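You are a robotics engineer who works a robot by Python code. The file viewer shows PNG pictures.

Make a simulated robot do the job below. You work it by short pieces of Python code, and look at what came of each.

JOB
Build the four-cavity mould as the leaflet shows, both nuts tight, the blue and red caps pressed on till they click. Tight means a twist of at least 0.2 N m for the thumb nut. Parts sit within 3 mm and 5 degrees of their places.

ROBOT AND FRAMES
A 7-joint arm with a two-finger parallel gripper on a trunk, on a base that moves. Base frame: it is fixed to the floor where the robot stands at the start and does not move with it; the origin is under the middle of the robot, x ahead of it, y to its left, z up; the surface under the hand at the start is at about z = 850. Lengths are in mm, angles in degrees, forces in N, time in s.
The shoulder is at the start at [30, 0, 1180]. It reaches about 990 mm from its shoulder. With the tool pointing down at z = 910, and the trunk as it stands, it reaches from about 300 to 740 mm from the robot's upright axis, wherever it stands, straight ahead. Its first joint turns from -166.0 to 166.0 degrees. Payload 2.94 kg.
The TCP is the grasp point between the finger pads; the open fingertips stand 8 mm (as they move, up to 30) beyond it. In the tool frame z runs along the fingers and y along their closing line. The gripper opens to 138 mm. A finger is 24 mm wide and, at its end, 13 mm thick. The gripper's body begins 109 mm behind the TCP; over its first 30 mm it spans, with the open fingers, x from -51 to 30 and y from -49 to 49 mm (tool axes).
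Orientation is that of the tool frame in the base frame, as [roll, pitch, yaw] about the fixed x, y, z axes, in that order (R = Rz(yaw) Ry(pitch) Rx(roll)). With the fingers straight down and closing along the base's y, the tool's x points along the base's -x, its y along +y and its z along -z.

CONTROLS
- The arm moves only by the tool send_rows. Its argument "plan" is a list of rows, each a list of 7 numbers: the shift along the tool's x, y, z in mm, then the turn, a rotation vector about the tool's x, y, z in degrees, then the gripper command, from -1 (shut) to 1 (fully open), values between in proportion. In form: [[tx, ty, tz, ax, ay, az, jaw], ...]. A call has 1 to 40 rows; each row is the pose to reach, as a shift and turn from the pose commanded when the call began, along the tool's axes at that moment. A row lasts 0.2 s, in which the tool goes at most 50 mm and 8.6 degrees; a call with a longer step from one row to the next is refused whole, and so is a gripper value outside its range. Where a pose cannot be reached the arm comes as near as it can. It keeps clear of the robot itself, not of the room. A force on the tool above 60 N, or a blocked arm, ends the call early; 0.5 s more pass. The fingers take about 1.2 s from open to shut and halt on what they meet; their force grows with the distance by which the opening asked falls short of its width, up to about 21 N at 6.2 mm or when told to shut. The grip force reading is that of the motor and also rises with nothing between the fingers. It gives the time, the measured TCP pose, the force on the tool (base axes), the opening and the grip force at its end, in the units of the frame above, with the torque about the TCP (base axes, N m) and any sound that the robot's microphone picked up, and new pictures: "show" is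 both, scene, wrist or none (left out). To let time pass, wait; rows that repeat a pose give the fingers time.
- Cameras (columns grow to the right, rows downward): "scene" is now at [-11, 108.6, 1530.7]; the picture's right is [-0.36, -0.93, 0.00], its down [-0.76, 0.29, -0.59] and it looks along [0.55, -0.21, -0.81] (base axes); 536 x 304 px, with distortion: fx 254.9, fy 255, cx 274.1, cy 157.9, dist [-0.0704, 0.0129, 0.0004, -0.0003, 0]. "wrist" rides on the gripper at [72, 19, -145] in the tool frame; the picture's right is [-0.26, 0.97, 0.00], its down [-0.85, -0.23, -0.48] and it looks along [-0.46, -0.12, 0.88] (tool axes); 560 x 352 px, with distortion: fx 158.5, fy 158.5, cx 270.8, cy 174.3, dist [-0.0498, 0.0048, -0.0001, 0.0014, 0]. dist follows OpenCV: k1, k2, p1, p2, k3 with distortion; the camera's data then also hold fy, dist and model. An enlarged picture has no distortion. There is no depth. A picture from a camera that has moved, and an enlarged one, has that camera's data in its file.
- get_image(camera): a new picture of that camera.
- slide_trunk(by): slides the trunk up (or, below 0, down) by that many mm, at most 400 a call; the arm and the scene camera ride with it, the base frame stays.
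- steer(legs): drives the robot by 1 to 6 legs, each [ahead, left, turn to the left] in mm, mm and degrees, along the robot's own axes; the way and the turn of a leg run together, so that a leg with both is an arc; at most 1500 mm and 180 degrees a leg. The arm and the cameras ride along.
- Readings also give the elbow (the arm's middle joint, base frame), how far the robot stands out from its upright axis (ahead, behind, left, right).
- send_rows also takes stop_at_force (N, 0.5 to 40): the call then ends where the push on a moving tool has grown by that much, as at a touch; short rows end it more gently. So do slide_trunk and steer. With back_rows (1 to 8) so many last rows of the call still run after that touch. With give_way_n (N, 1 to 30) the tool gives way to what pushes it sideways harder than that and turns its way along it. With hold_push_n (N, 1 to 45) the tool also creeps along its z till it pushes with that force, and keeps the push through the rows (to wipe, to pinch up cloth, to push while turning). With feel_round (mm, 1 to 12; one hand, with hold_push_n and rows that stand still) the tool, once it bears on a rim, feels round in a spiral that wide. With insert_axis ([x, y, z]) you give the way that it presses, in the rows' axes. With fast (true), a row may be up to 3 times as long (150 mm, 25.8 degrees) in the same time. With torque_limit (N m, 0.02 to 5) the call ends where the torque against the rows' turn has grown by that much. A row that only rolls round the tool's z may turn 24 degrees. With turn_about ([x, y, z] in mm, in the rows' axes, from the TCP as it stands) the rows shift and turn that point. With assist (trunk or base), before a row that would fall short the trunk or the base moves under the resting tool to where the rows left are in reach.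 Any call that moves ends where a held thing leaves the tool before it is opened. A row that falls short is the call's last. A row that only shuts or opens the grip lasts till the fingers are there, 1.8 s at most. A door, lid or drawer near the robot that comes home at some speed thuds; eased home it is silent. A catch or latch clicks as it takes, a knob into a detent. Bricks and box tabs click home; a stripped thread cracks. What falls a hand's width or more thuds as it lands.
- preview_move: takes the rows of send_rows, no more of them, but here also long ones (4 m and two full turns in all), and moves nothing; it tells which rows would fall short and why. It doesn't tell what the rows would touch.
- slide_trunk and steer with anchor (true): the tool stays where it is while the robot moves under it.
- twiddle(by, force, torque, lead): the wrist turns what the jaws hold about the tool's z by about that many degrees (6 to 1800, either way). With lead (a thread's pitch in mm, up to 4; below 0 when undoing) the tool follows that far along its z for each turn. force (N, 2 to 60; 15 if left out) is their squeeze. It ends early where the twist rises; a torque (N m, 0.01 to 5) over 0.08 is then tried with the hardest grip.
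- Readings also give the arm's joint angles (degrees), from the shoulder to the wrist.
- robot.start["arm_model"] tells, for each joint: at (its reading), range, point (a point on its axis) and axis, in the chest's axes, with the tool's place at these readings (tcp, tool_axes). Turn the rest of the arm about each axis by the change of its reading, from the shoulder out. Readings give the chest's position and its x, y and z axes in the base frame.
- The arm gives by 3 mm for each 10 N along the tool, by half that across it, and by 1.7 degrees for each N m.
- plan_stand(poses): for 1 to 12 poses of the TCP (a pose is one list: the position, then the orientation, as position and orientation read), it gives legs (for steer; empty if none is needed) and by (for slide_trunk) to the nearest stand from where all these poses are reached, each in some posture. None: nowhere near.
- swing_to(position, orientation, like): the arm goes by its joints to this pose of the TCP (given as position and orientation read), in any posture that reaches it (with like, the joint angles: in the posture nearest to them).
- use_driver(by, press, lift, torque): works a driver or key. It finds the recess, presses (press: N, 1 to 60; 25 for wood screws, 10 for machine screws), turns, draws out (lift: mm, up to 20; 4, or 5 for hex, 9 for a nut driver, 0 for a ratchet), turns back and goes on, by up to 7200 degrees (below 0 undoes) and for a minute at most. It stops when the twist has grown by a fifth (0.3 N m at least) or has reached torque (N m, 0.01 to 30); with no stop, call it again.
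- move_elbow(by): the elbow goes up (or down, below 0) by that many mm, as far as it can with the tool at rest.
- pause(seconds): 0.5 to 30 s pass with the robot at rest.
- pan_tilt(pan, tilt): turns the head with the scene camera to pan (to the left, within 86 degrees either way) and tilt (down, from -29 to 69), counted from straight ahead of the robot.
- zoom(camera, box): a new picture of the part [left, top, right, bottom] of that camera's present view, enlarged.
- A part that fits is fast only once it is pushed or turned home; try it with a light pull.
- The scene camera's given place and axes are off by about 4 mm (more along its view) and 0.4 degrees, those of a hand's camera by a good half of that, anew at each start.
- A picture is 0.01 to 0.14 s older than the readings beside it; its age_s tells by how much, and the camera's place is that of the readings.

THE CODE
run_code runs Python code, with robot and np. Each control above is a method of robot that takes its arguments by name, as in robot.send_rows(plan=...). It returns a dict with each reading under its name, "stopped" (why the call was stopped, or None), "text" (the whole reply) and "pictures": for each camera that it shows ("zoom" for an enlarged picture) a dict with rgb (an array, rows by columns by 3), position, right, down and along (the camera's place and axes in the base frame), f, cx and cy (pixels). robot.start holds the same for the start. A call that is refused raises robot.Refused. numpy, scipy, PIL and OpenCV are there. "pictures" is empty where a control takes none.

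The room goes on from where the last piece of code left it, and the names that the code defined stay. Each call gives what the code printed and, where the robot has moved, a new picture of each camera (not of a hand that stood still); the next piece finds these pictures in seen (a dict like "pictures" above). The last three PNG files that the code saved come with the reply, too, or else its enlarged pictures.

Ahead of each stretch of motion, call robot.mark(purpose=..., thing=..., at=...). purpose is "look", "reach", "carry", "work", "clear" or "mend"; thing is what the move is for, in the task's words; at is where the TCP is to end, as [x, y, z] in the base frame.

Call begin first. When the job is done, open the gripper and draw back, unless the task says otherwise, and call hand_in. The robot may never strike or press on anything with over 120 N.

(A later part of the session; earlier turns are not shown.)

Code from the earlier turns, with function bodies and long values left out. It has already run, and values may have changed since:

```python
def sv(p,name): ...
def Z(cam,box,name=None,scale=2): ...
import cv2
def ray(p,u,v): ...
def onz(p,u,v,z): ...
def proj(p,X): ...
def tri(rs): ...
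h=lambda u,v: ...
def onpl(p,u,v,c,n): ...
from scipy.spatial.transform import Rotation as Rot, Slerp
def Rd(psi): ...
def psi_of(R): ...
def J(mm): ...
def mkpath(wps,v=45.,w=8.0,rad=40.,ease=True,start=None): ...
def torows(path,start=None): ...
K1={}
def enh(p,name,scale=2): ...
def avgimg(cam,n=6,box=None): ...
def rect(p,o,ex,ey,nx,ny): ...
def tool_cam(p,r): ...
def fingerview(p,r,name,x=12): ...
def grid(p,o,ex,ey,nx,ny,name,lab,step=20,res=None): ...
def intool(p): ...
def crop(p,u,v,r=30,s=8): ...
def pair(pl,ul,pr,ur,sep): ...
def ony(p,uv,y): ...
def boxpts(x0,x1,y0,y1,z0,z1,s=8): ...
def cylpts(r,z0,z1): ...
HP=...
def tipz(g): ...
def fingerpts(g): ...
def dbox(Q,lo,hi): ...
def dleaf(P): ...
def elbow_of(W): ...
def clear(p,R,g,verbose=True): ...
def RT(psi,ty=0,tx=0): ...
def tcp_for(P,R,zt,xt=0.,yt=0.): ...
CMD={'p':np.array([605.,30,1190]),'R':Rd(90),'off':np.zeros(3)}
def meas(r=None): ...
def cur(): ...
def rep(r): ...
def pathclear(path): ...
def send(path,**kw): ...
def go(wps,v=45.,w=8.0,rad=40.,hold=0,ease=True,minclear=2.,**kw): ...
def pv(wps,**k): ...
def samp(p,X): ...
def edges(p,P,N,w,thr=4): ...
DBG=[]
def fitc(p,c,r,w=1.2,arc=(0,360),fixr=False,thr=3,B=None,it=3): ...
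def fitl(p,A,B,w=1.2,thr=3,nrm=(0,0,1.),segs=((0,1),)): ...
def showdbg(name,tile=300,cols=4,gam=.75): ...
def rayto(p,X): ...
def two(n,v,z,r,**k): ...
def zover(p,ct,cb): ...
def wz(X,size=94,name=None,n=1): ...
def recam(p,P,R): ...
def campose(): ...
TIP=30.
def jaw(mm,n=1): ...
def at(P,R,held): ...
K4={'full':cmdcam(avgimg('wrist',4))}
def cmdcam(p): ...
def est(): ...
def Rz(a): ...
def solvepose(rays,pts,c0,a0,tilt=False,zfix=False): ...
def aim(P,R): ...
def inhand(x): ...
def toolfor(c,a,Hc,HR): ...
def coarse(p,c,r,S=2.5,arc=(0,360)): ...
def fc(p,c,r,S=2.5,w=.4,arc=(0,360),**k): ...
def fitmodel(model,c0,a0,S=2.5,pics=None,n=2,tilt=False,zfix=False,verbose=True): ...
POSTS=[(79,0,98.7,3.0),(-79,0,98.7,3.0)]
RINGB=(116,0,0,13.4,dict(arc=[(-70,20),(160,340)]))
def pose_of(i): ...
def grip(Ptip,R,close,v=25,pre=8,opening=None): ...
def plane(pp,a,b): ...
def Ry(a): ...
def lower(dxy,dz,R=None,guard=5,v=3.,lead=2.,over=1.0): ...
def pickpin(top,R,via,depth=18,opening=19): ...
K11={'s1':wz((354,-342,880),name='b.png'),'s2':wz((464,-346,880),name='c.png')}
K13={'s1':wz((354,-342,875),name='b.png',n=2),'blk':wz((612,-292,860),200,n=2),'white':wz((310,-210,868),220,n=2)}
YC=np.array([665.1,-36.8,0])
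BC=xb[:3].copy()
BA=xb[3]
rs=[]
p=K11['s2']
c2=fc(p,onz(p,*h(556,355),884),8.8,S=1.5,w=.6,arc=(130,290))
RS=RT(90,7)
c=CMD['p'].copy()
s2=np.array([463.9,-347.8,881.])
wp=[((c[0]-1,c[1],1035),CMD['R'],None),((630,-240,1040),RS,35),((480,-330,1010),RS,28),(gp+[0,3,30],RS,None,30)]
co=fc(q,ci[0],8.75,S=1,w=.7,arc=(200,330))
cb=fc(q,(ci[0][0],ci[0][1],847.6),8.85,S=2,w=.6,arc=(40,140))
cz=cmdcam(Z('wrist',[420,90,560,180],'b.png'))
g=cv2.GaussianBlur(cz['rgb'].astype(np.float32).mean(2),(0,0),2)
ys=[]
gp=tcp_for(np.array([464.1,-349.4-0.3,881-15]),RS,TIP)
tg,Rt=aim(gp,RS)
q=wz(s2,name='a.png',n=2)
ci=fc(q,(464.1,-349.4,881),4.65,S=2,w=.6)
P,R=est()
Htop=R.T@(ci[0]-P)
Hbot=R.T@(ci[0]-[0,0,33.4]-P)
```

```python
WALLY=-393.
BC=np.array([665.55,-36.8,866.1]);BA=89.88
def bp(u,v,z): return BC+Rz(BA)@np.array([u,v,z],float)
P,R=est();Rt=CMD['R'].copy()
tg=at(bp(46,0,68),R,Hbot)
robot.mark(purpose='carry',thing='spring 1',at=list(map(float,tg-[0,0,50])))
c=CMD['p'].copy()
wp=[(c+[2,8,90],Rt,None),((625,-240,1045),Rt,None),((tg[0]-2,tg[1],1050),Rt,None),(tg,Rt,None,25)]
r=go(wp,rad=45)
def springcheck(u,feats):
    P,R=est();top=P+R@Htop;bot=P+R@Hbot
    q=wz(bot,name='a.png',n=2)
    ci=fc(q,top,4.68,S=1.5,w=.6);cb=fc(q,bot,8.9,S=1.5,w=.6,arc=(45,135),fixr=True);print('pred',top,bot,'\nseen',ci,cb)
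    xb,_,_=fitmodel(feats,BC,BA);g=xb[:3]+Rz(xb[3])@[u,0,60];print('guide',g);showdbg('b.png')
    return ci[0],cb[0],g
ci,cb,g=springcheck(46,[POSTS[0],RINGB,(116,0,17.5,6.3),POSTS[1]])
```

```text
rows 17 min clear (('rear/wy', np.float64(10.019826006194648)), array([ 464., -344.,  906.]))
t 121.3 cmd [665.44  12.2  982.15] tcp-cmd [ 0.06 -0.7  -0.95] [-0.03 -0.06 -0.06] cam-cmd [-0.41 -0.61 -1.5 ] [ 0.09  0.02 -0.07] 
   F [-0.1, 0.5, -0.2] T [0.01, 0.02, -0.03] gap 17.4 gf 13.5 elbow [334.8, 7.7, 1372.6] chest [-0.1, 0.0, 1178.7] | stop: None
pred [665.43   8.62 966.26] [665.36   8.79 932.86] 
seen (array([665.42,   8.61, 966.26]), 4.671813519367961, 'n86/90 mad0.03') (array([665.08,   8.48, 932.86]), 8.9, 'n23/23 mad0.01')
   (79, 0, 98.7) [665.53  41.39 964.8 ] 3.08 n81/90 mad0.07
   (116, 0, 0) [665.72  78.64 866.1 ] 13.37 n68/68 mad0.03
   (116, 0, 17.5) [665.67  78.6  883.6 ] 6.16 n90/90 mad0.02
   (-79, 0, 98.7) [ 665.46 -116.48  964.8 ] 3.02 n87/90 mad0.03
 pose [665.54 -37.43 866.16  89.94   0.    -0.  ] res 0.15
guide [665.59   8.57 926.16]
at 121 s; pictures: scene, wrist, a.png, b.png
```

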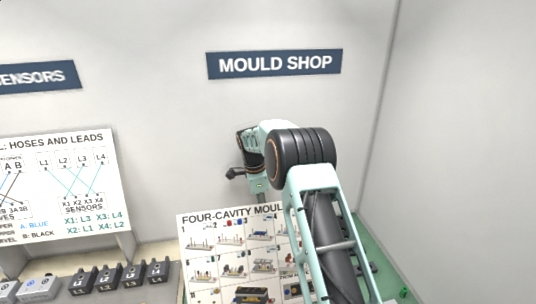

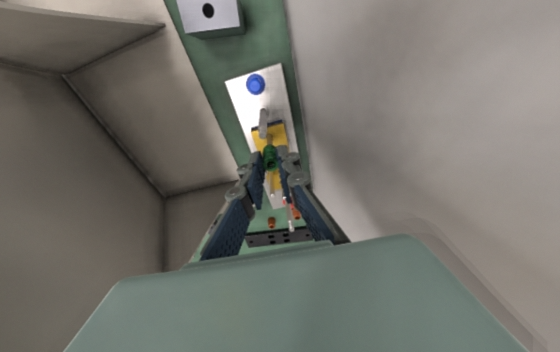

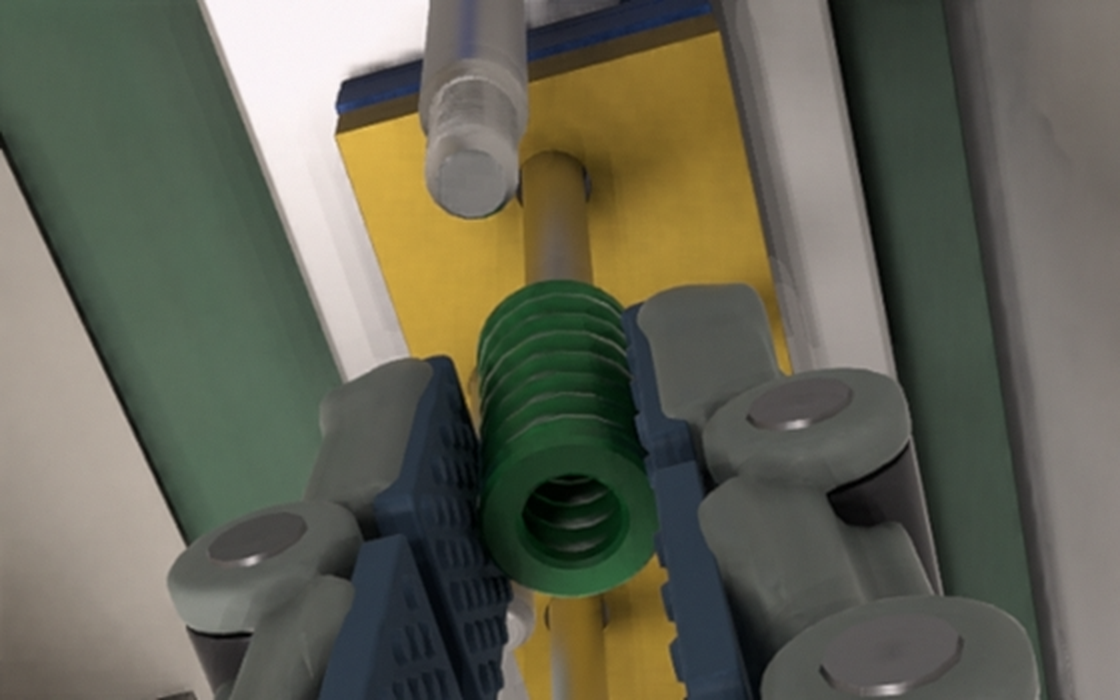

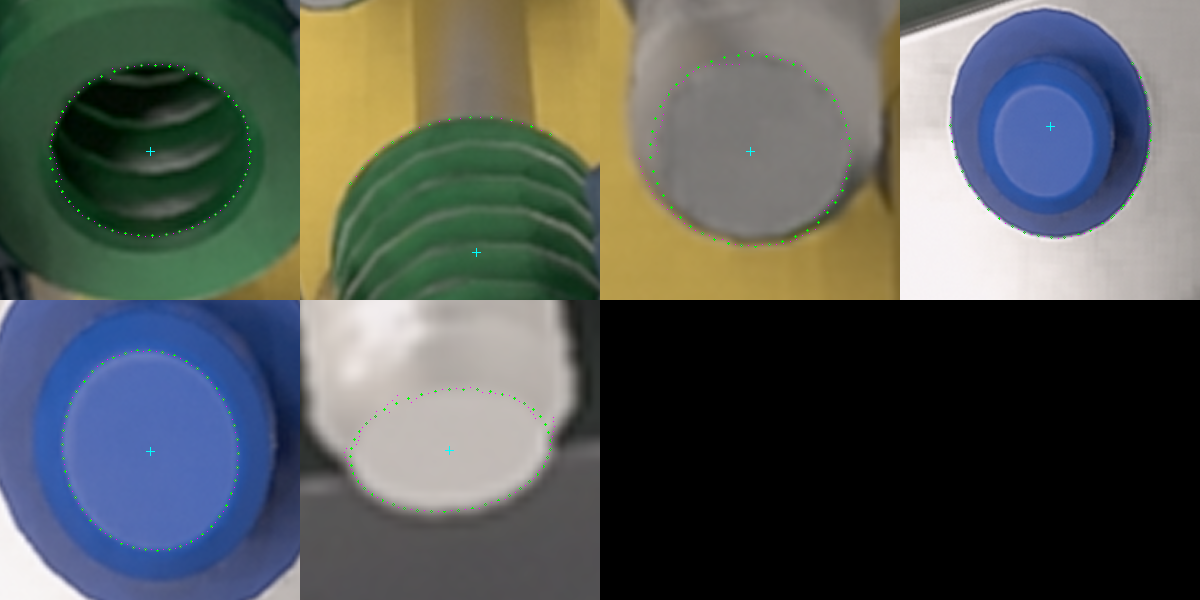

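```python
r=lower((0.35,0.0),48.6,v=5,over=.6)
P,R=est();print(P+R@Hbot);q=wz(P+R@Htop,name='a.png')
```

```text
rows 14 min clear (('body/wx', np.float64(12.48943311024334)), array([666.,  12., 976.]))
t 124.3 cmd [665.79  12.2  932.95] tcp-cmd [ 0.41  0.4  -0.55] [-0.03 -0.06 -0.06] cam-cmd [ 0.41  0.05 -0.19] [ 0.07 -0.02 -0.1 ] 
   F [-0.3, -0.5, 0.1] T [0.01, 0.04, -0.02] gap 17.4 gf 14.1 elbow [348.0, 8.9, 1350.7] chest [-0.1, 0.0, 1178.7] | stop: None
    mean force: [-0.28, 0.05, -0.27]
[666.31   9.66 884.51]
at 124 s; pictures: scene, wrist, a.png
```

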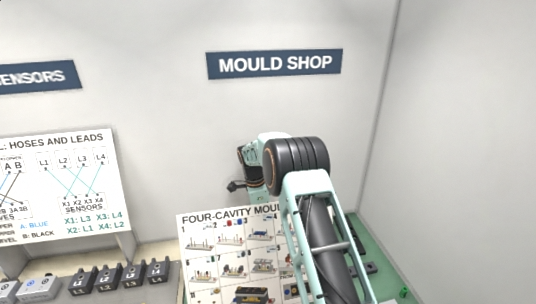

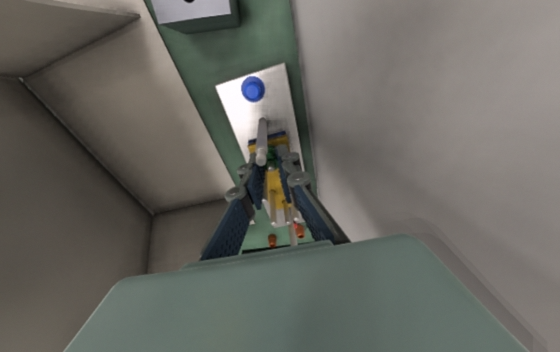

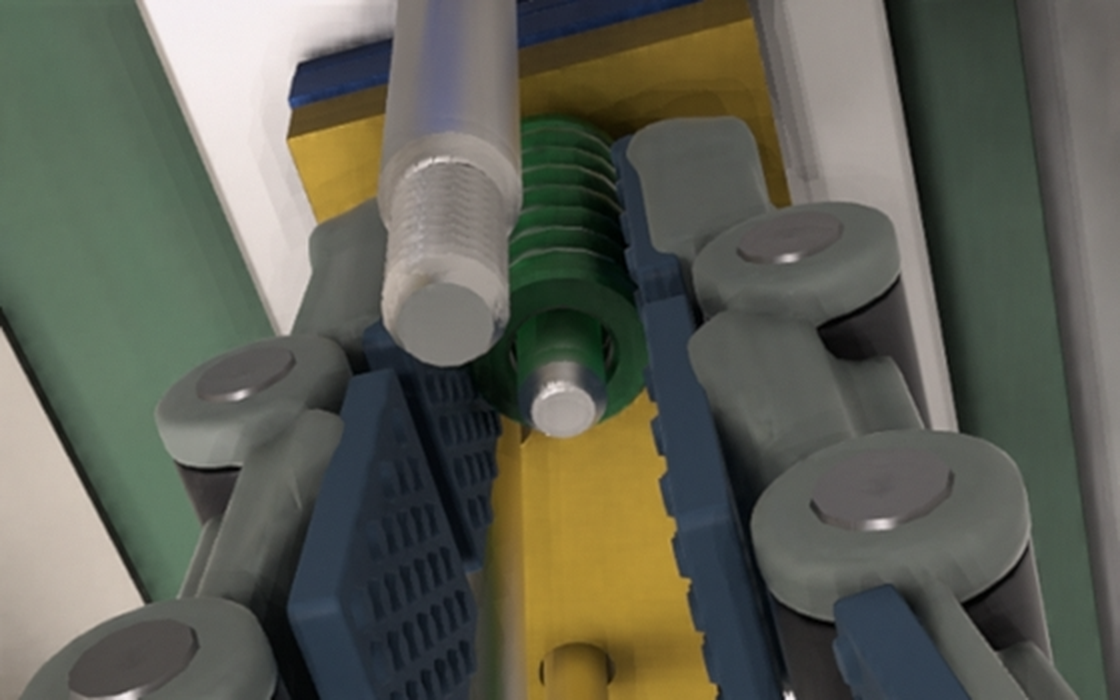

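```python
robot.mark(purpose='clear',thing='spring 1',at=[665,14,1035])
r=jaw(25)
c=CMD['p'].copy()
s1=np.array([354.6,-345.6,881.])
gp=tcp_for(s1-[0,3.2,15],RS,TIP)+[0,.5,.3];print(clear(gp,RS,28))
robot.mark(purpose='reach',thing='spring 2',at=list(map(float,gp)))
wp=[((c[0]-1,c[1]+2,1040),CMD['R'],None),((630,-240,1040),RS,None),((385,-325,1010),RS,28),(gp+[0,3,45],RS,None),(gp+[0,0,10],RS,None,25),(gp,RS,None,12)]
r=go(wp,rad=40,hold=1)
r=jaw(10)
q=wz(s1,name='a.png',n=2);ci=fc(q,s1,4.65,S=2.5,w=.6);print(ci);DBG.clear()
P,R=est();Htop=R.T@(ci[0]-P);Hbot=R.T@(ci[0]-[0,0,33.4]-P);print(Htop,Hbot)
```

```text
t 124.9 cmd [665.79  12.2  932.95] tcp-cmd [ 0.41  0.4  -0.55] [-0.03 -0.06 -0.06] cam-cmd [ 0.51  0.05 -0.19] [ 0.07 -0.03 -0.1 ] 
   F [0.4, 0.7, 0.7] T [-0.02, 0.0, -0.02] gap 24.8 gf 0.1 elbow [348.0, 8.9, 1350.7] chest [-0.1, 0.0, 1178.7] | stop: None
    mean force: [0.0, 0.32, 0.13]
[('rear/wy', 10.1), ('body/wy', 30.4), ('fing/wy', 31.5), ('wrist/wy', 31.6)]
('rear/wy', np.float64(10.149308191371858))
rows 21 min clear (('rear/wy', np.float64(10.149308191371858)), array([ 355., -345.,  899.]))
t 129.2 cmd [ 354.6  -344.64  896.08] tcp-cmd [-0.1  -0.46 -0.68] [-0.1  -0.1   0.21] cam-cmd [ 1.02 -0.58 -0.89] [ 0.  -0.2 -0.1] 
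   F [0.4, -0.2, -0.2] T [0.02, 0.03, -0.03] gap 27.6 gf 0.0 elbow [199.2, -168.9, 1448.4] chest [0.1, 0.0, 1180.4] | stop: None
t 130.0 cmd [ 354.6  -344.64  896.08] tcp-cmd [ 0.   -0.56 -0.98] [-0.1  -0.1   0.21] cam-cmd [ 1.13 -0.69 -1.08] [-0.  -0.2 -0.1] 
   F [0.9, -0.1, 0.3] T [0.0, -0.02, -0.02] gap 16.9 gf 14.6 elbow [199.2, -168.9, 1448.4] chest [0.1, 0.0, 1180.4] | stop: None
    mean force: [0.14, -0.02, 0.08]
(array([ 355.51, -344.67,  881.  ]), 4.665240514630954, 'n81/90 mad0.06')
[ 2.32  0.3  13.87] [ 6.42  0.22 47.02]
at 130 s; pictures: scene, wrist, a.png
```

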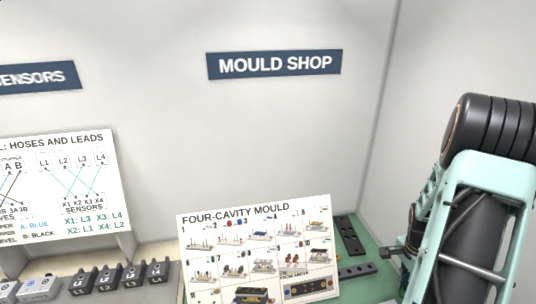

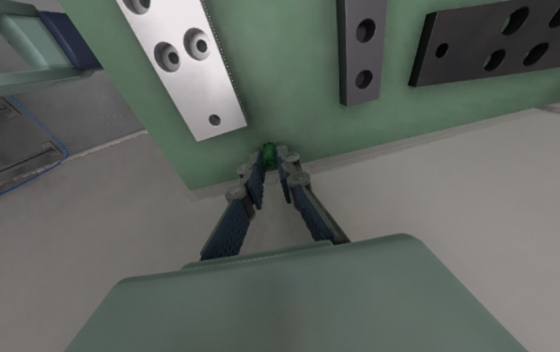

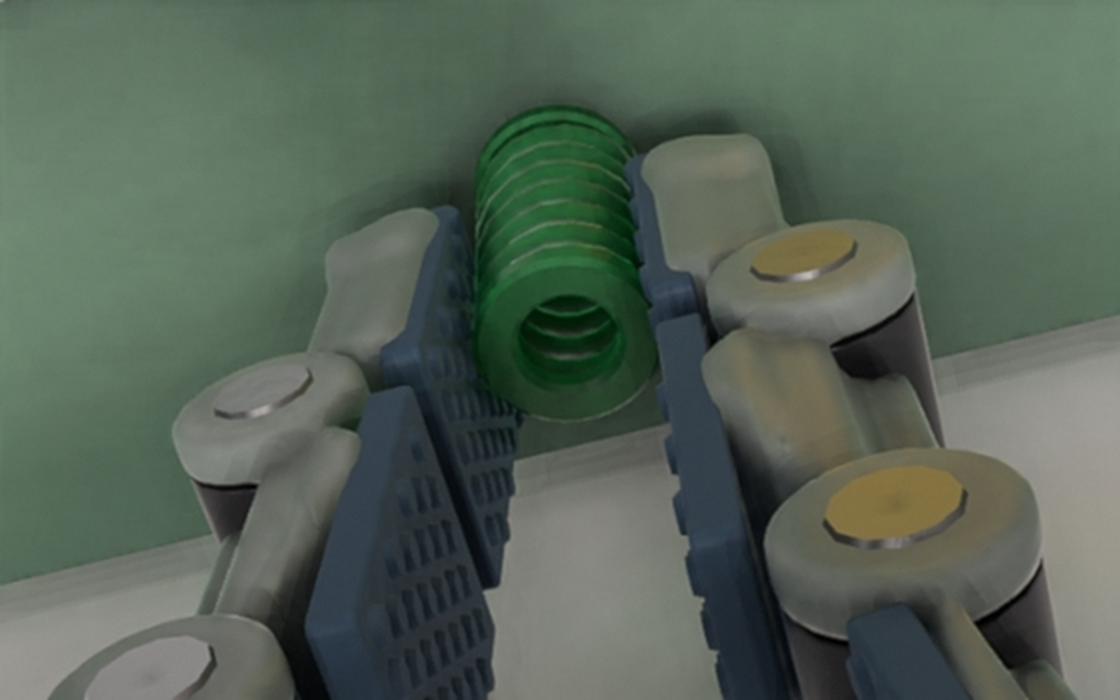

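```python
K14={'w1':wz((312,-285,868),n=2),'w2':wz((310,-225,868),n=2)}
P,R=est();Rt=CMD['R'].copy()
tg=at(bp(-46,0,68),R,Hbot)
robot.mark(purpose='carry',thing='spring 2',at=list(map(float,tg-[0,0,50])))
c=CMD['p'].copy()
wp=[(c+[4,8,100],Rt,None),((620,-245,1045),Rt,None),((tg[0]-2,tg[1],1050),Rt,None),(tg,Rt,None,25)]
r=go(wp,rad=45)
ci,cb,g=springcheck(-46,[POSTS[0],RINGB,(116,0,17.5,6.3),(46,0,60,2.2),POSTS[1]])
```

```text
rows 17 min clear (('rear/wy', np.float64(10.956997987061527)), array([ 355., -344.,  906.]))
t 133.9 cmd [665.11 -83.4  981.55] tcp-cmd [ 1.69  1.3  -1.15] [-0.2 -0.   0.1] cam-cmd [ 0.8   0.15 -0.43] [-0.09  0.09 -0.06] 
   F [-0.4, 0.2, -0.3] T [0.04, -0.02, -0.01] gap 16.9 gf 14.8 elbow [334.8, -36.2, 1371.2] chest [0.2, 0.0, 1180.1] | stop: None
pred [666.65 -82.1  966.71] [666.54 -82.15 933.31] 
seen (array([666.61, -82.15, 966.71]), 4.645458941265042, 'n81/90 mad0.03') (array([666.33, -82.76, 933.31]), 8.9, 'n23/23 mad0.02')
   (79, 0, 98.7) [666.12  41.85 964.8 ] 3.01 n79/90 mad0.02
   (116, 0, 0) [666.27  78.62 866.1 ] 13.38 n38/68 mad0.03
numpy/_core/fromnumeric.py:3860: RuntimeWarning: Mean of empty slice.
  return _methods._mean(a, axis=axis, dtype=dtype,
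numpy/_core/_methods.py:144: RuntimeWarning: invalid value encountered in scalar divide
  ret = ret.dtype.type(ret / rcount)
   (116, 0, 17.5) [663.33  76.74 883.6 ] 6.3 n0/90 madnan
   (46, 0, 60) [665.96   8.64 926.1 ] 2.21 n90/90 mad0.04
   (-79, 0, 98.7) [ 666.   -117.15  964.8 ] 2.99 n90/90 mad0.02
 pose [665.86 -37.86 866.25  90.31  -0.     0.  ] res 1.87
guide [666.11 -83.86 926.25]
at 134 s; pictures: scene, wrist, a.png, b.png
```

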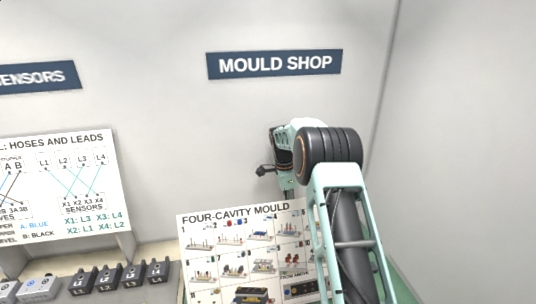

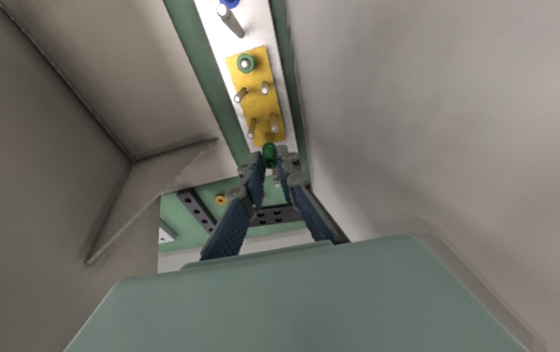

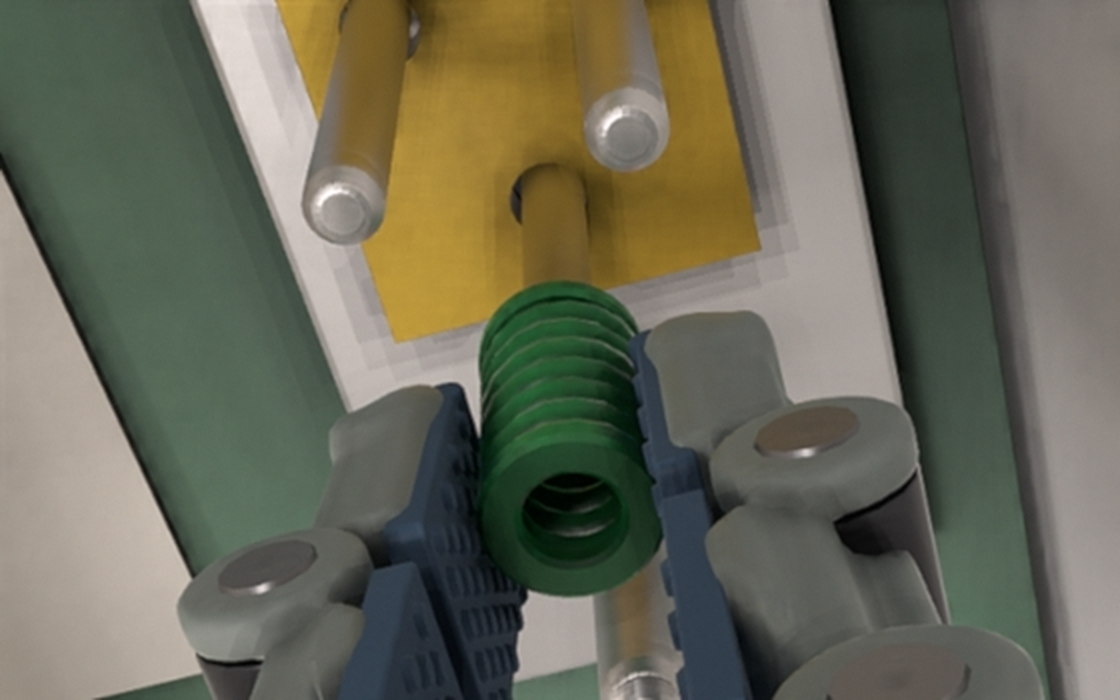

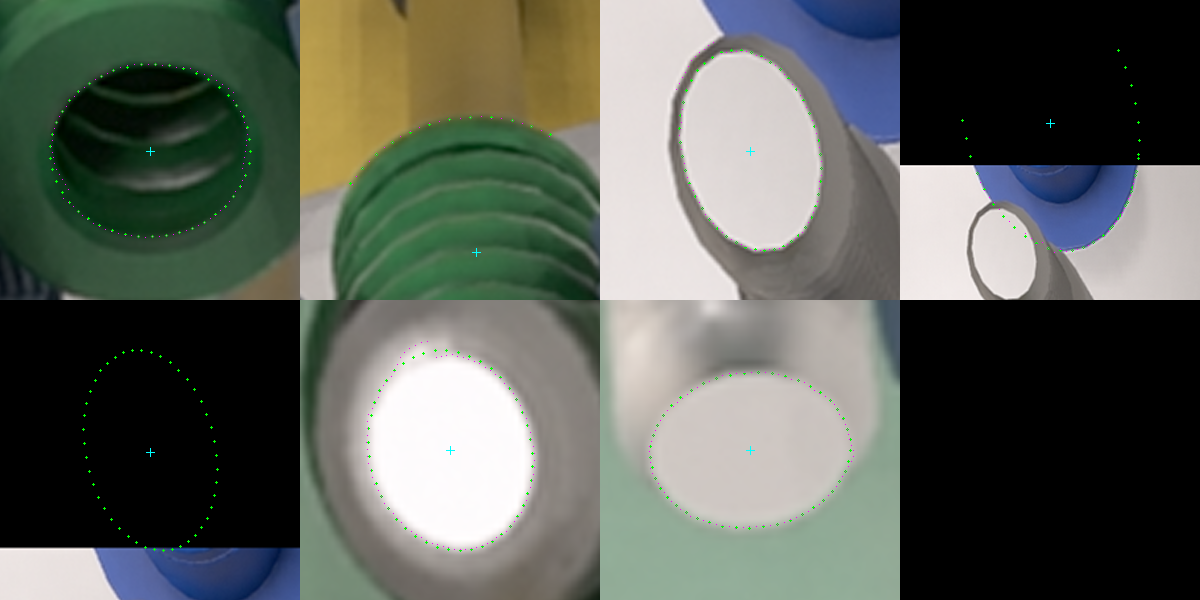

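```python
r=lower((-0.3,-0.9),48.3,v=5,over=.6)
P,R=est();print(P+R@Hbot);q=wz(P+R@Htop,name='a.png')
```

```text
rows 14 min clear (('body/wx', np.float64(13.649013006382688)), array([665., -84., 980.]))
t 136.8 cmd [664.81 -84.3  932.65] tcp-cmd [ 0.69  0.   -1.05] [-0.2 -0.   0. ] cam-cmd [ 1.62 -0.63 -0.56] [-0.08  0.04 -0.04] 
   F [-0.8, 0.4, 0.7] T [-0.02, 0.0, -0.01] gap 16.4 gf 14.0 elbow [349.5, -36.3, 1351.4] chest [0.0, 0.0, 1180.1] | stop: None
    mean force: [0.12, 0.12, -0.02]
[666.17 -84.08 884.4 ]
at 137 s; pictures: scene, wrist, a.png
```

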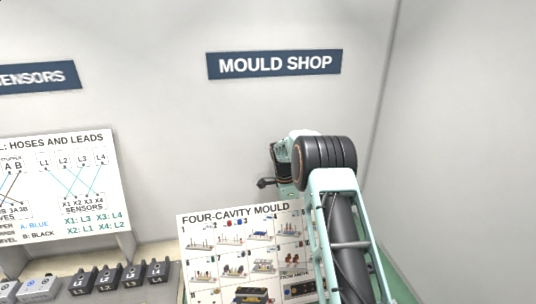

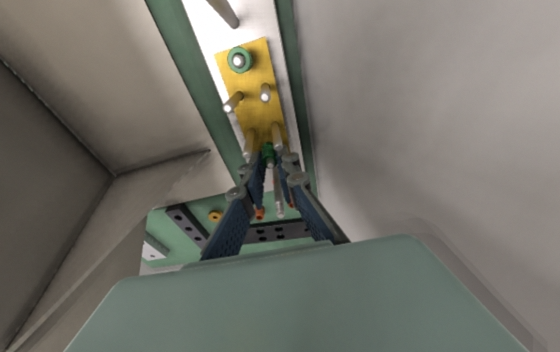

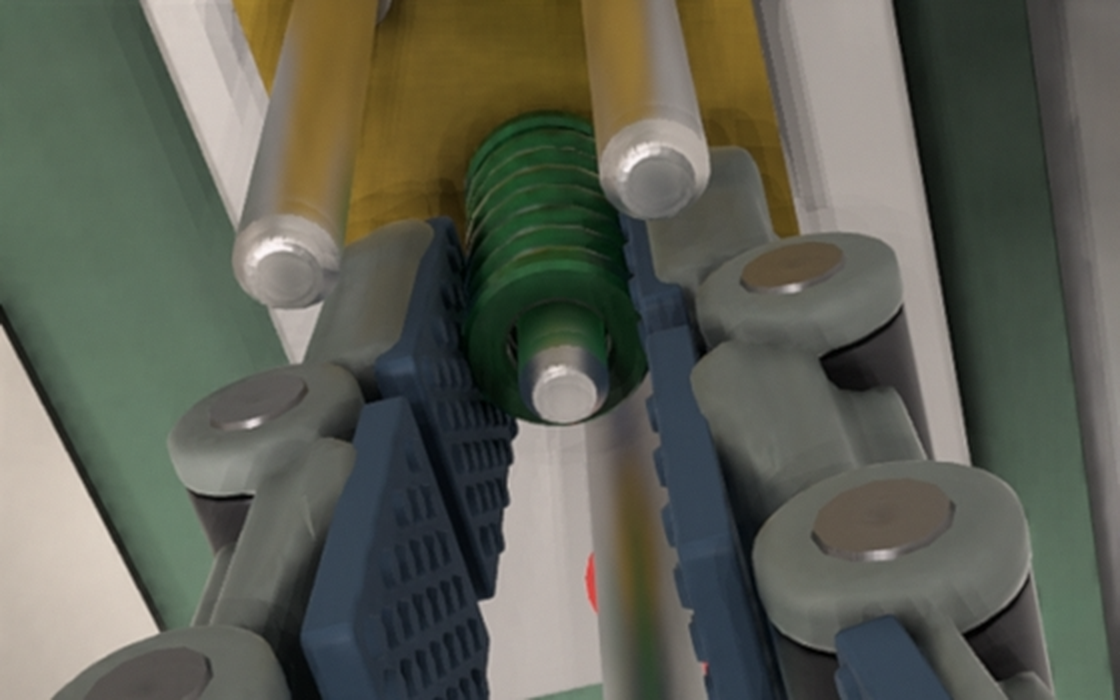

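```python
robot.mark(purpose='clear',thing='spring 2',at=[665,-82,1035])
r=jaw(24)
k4=recam(K4['blocks'],*pose_of(3));k1=recam(K1['blocks'],np.array([605.3,28.3,1191.0]),Rot.from_rotvec([.1,.05,0],degrees=True).as_matrix()@Rd(90))
for n,a,b in [('B c1',(471,514),(423,486)),('B c2',(803,481),(655,461)),('B c3',(821,673),(660,608)),('B hole',(649,595),(543,546)),('A c1',(293,92),(338,184)),('A c2',(668,238),(577,286)),('A hole',(497,42),(477,150)),('A foot1',(461,257),(362,267)),('A foot2',(735,360),(571,353))]:
    print(n,tri([ray(k4,*h(*a)),ray(k1,*h(*b))]))
for z in (912,):
    B=[onz(k1,*h(*u),z) for u in ((423,486),(655,461),(660,608),(436,631))];A=[onz(k1,*h(*u),z) for u in ((371,10),(619,120),(577,286),(338,184))]
    for Q in (B,A):
        Q=np.array(Q);e=np.roll(Q,-1,0)-Q;print(Q.mean(0),np.linalg.norm(e,axis=1),np.degrees(np.arctan2(e[:,1],e[:,0])))
```

```text
t 137.4 cmd [664.81 -84.3  932.65] tcp-cmd [ 0.59  0.   -1.05] [-0.2 -0.   0. ] cam-cmd [ 1.62 -0.62 -0.66] [-0.07  0.05 -0.04] 
   F [0.7, 0.9, 0.0] T [0.0, -0.01, -0.03] gap 23.9 gf 0.0 elbow [349.5, -36.3, 1351.4] chest [0.1, 0.0, 1180.1] | stop: None
    mean force: [0.08, -0.1, 0.11]
B c1 (array([620.19, 176.41, 901.91]), [0.05, 0.05])
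B c2 (array([675.63, 166.02, 903.28]), [0.17, 0.17])
B c3 (array([670.37, 137.37, 904.49]), [0.17, 0.17])
B hole (array([645.34, 157.03, 903.36]), [0.14, 0.14])
A c1 (array([617.42, 233.19, 901.37]), [0.35, 0.35])
A c2 (array([665.15, 202.05, 902.03]), [0.4, 0.4])
A hole (array([649.03, 230.27, 901.12]), [0.64, 0.64])
A foot1 (array([617.56, 232.67, 850.76]), [0.34, 0.34])
A foot2 (array([665.24, 201.9 , 851.36]), [0.44, 0.44])
[644.89 155.56 912.  ] [55.22 28.73 55.47 28.69] [ -10.24 -100.13  169.72   79.36]
[648.84 226.97 912.  ] [55.49 28.51 55.58 28.39] [ -32.79 -122.71  147.09   57.11]
at 137 s; pictures: scene, wrist
```

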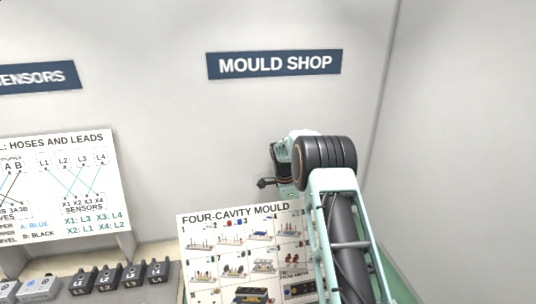

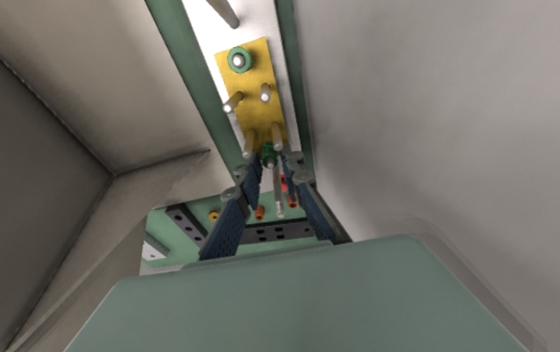

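```python
u_=np.random.RandomState(0).randn(400,3);u_/=np.linalg.norm(u_,axis=1)[:,None];HP['cam']=np.array([82.6,22,-162])+u_*20
c=CMD['p'].copy()
RBk=Rd(79.8);B0=np.array([645.3,157,902.])
robot.mark(purpose='reach',thing='spacer block 1',at=[645.3,157,914])
wp=[((c[0],c[1]+2,1035),CMD['R'],None),((648,150,1035),RBk,68),((645.3,157,945),RBk,None,30)]
r=go(wp,rad=45)
def fitblock(c0,a0,L=57.5,Wd=29.7,name='a.png',w=2.5,zfix=False):
    q=wz(c0,110,name=name,n=2);c0=np.array(c0,float);Ra=Rz(a0);pt=lambda u,v:c0+Ra@[u,v,0]
    hc,hr,s=fc(q,c0,5.75,S=3,w=.6);print('hole',hc,hr,s);c0=hc.copy()
    e=[fitl(q,pt(-L/2+4,sg*Wd/2),pt(L/2-4,sg*Wd/2),w=w) for sg in (1,-1)]
    an=[np.degrees(np.arctan2(*(B-A)[[1,0]])) for A,B,_ in e];n=Rz(np.mean(an))@[0,1,0];off=[((A+B)/2-hc)@n for A,B,_ in e]
    e2=[fitl(q,pt(sg*L/2,-Wd/2+3),pt(sg*L/2,Wd/2-3),w=w) for sg in (1,-1)];t=Rz(np.mean(an))@[1,0,0];off2=[((A+B)/2-hc)@t for A,B,_ in e2]
    print('angles',np.round(an,2),'side',np.round(off,2),'end',np.round(off2,2),[k[2] for k in e+e2],'cam',q['position'])
    return hc,float(np.mean(an)),q
hc,an,q=fitblock(B0,-10.2);showdbg('b.png',cols=5)
K15={'A':wz((649,230,902),120,n=2)}
```

```text
rows 12 min clear (('body/wx', np.float64(13.68774575709051)), array([665., -84., 943.]))
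t 140.3 cmd [645.3 157.  945. ] tcp-cmd [-0.7  0.5 -1.3] [-0.31 -0.05  0.2 ] cam-cmd [ 1.22 -0.05 -0.77] [-0.23 -0.09  0.12] 
   F [0.2, 0.5, -0.6] T [0.0, -0.03, -0.02] gap 67.9 gf 0.1 elbow [339.3, 59.5, 1359.1] chest [0.1, 0.0, 1180.1] | stop: None
hole [644.42 157.89 902.  ] 5.77010653148817 n90/90 mad0.03
angles [-10.37 -10.32] side [ 14.56 -14.61] end [ 28.16 -28.02] ['n40/40 mad0.01', 'n40/40 mad0.01', 'n33/40 mad0.02', 'n38/40 mad0.02'] cam [ 676.11  222.43 1084.69]
at 140 s; pictures: scene, wrist, a.png, b.png
```

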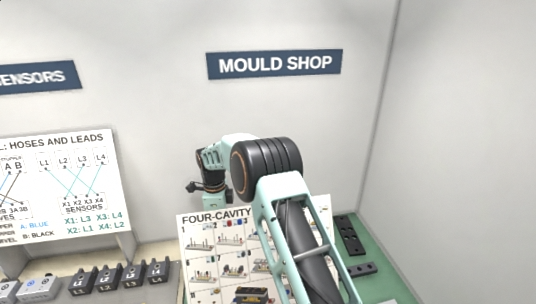

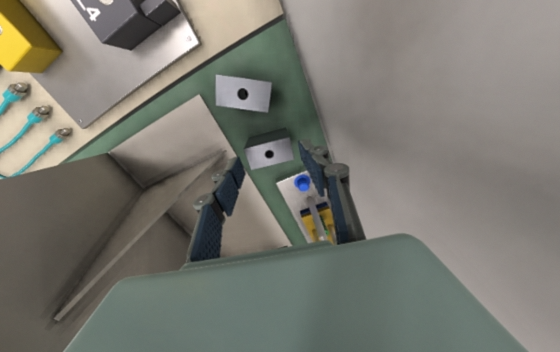

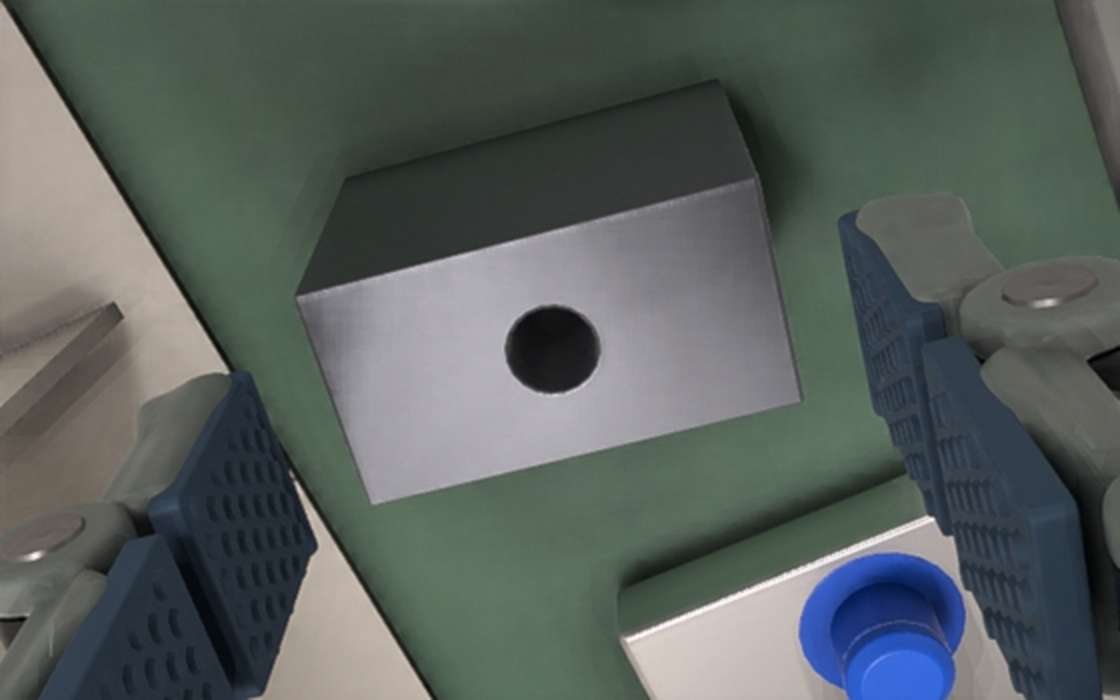

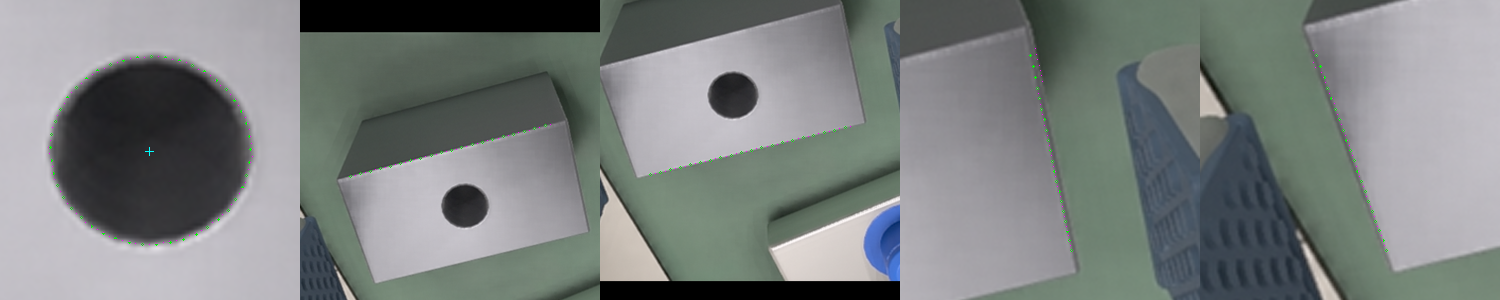

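```python
for t_,b_ in (((298,297),(347,177)),((758,179),(718,80))):
    ft=onz(q,*h(*b_),850);print(ft,zover(q,onz(q,*h(*t_),902),ft))
print('ring',fc(wz(bp(116,0,0)),bp(116,0,0),13.4,arc=(-20,200)));DBG.clear()
tg,Rt=aim((hc[0],hc[1],902-19+29.3),Rd(an+90))
r=go([(tg+[0,0,8],Rt,65,20),(tg,Rt,None,12)],hold=1)
r=jaw(48)
hc,an,q=fitblock(hc,an,56.2,29.2,w=1.2);DBG.clear()
```

```text
[619.53 177.38 850.  ] [619.72 177.14 902.3 ]
[675.1  166.91 850.  ] [675.2  166.91 902.42]
ring (array([665.89,  79.78, 866.1 ]), 13.337208754855943, 'n55/55 mad0.03')
rows 5 min clear (('fing/leaf', np.float64(21.32135370506529)), array([644., 158., 916.]))
t 141.4 cmd [644.16 157.66 913.34] tcp-cmd [ 0.44  1.04 -0.84] [-0.11 -0.3   0.11] cam-cmd [-0.79 -1.18 -2.27] [-0.21 -0.18  0.08] 
   F [-0.4, 0.1, 0.2] T [0.03, 0.04, -0.02] gap 64.7 gf 0.0 elbow [347.1, 60.1, 1347.9] chest [0.1, 0.0, 1180.1] | stop: None
t 142.2 cmd [644.16 157.66 913.34] tcp-cmd [ 0.44  1.04 -0.74] [-0.11 -0.3   0.11] cam-cmd [-0.72 -1.18 -2.19] [-0.21 -0.21  0.08] 
   F [0.6, 0.4, 0.3] T [0.04, 0.02, 0.01] gap 58.0 gf 20.3 elbow [347.1, 60.1, 1347.9] chest [0.1, 0.0, 1180.1] | stop: None
    mean force: [0.38, -0.05, 0.18]
hole [644.21 157.6  902.  ] 5.664428971792072 n89/90 mad0.06
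angles [-10.4  -10.42] side [ 14.73 -14.51] end [ 28.42 -28.02] ['n40/40 mad0.01', 'n40/40 mad0.03', 'n30/40 mad0.05', 'n39/40 mad0.04'] cam [ 674.7   221.65 1053.1 ]
at 142 s; pictures: scene, wrist, a.png
```

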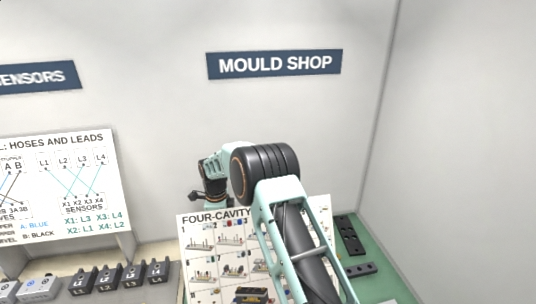

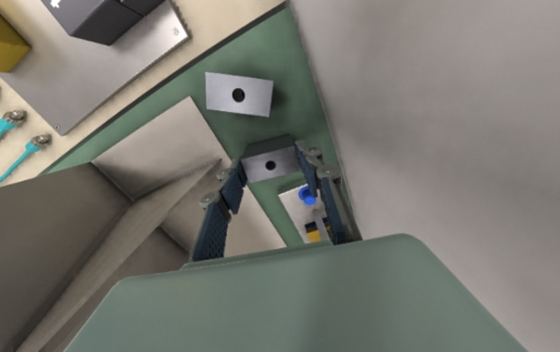

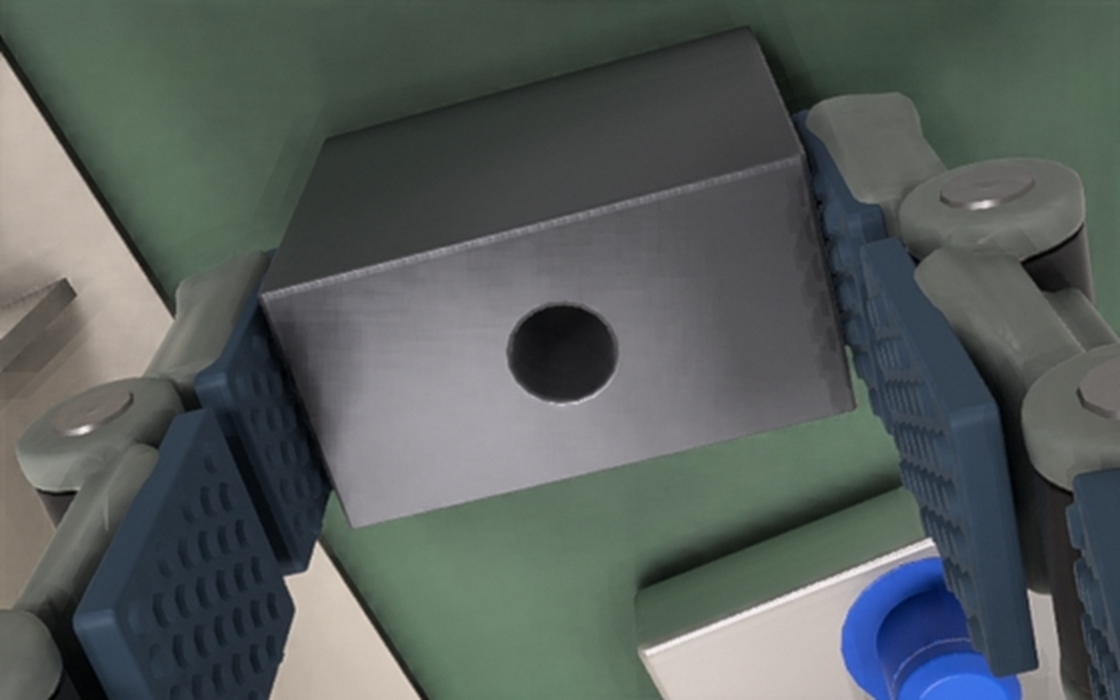

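```python
def onplane(q,X,z):
    o,d=rayto(q,X);return o+d*(z-o[2])/d[2]
P,R=est();top=onplane(q,hc,901.0);Hc=R.T@(top-P);HR=R.T@Rz(an);print(Hc)
HP['held']=boxpts(-15,15,-29,29,Hc[2],Hc[2]+52)
tg,Rt=toolfor(bp(-79,0,98.7+7+52),BA-90,Hc,HR);print(tg,psi_of(Rt))
robot.mark(purpose='carry',thing='spacer block 1',at=list(map(float,tg-[0,0,106])))
c=CMD['p'].copy()
wp=[(c+[0,0,145],CMD['R'],None),((tg[0]-1,tg[1],1062),Rt,None),(tg,Rt,None,20)]
r=go(wp,rad=30)
P,R=est();top=P+R@Hc
hc,an,q=fitblock(top,psi_of(R@HR),56.8,29.4,w=1.2);print(top)
_=wz(bp(0,0,60),200,name='b.png')
xb,_,_=fitmodel([POSTS[0],RINGB,(46,0,60,2.2)],BC,BA);showdbg('c.png')
```

```text
[-0.44  0.03 10.87]
[ 665.32 -115.39 1034.68] 89.87563417548166
rows 13 min clear (('body/wx', np.float64(13.413752517963758)), array([ 665., -115., 1035.]))
t 145.2 cmd [ 665.32 -115.39 1034.68] tcp-cmd [-0.22 -0.91 -1.18] [-0.24 -0.03  0.02] cam-cmd [ 0.74  0.14 -0.76] [-0.24 -0.15 -0.14] 
   F [0.0, 0.2, -2.6] T [0.01, -0.01, -0.01] gap 58.0 gf 20.7 elbow [324.1, -70.4, 1383.6] chest [0.4, -0.1, 1180.0] | stop: None
hole [ 665.83 -116.22 1022.84] 5.54165279011593 n90/90 mad0.05
angles [-0.17 -0.22] side [ 14.89 -14.73] end [ 29.21 -28.45] ['n40/40 mad0.01', 'n40/40 mad0.02', 'n27/40 mad0.07', 'n39/40 mad0.11'] cam [ 684.17  -46.7  1174.68]
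[ 665.66 -116.23 1022.84]
   (79, 0, 98.7) [665.8   41.96 964.8 ] 2.99 n55/90 mad0.02
   (116, 0, 0) [665.87  78.82 866.1 ] 13.43 n52/68 mad0.04
   (46, 0, 60) [665.39   8.91 926.1 ] 2.39 n90/90 mad0.02
 pose [665.13 -37.05 865.97  89.61  -0.     0.  ] res 0.12
at 145 s; pictures: scene, wrist, a.png, b.png, c.png
```

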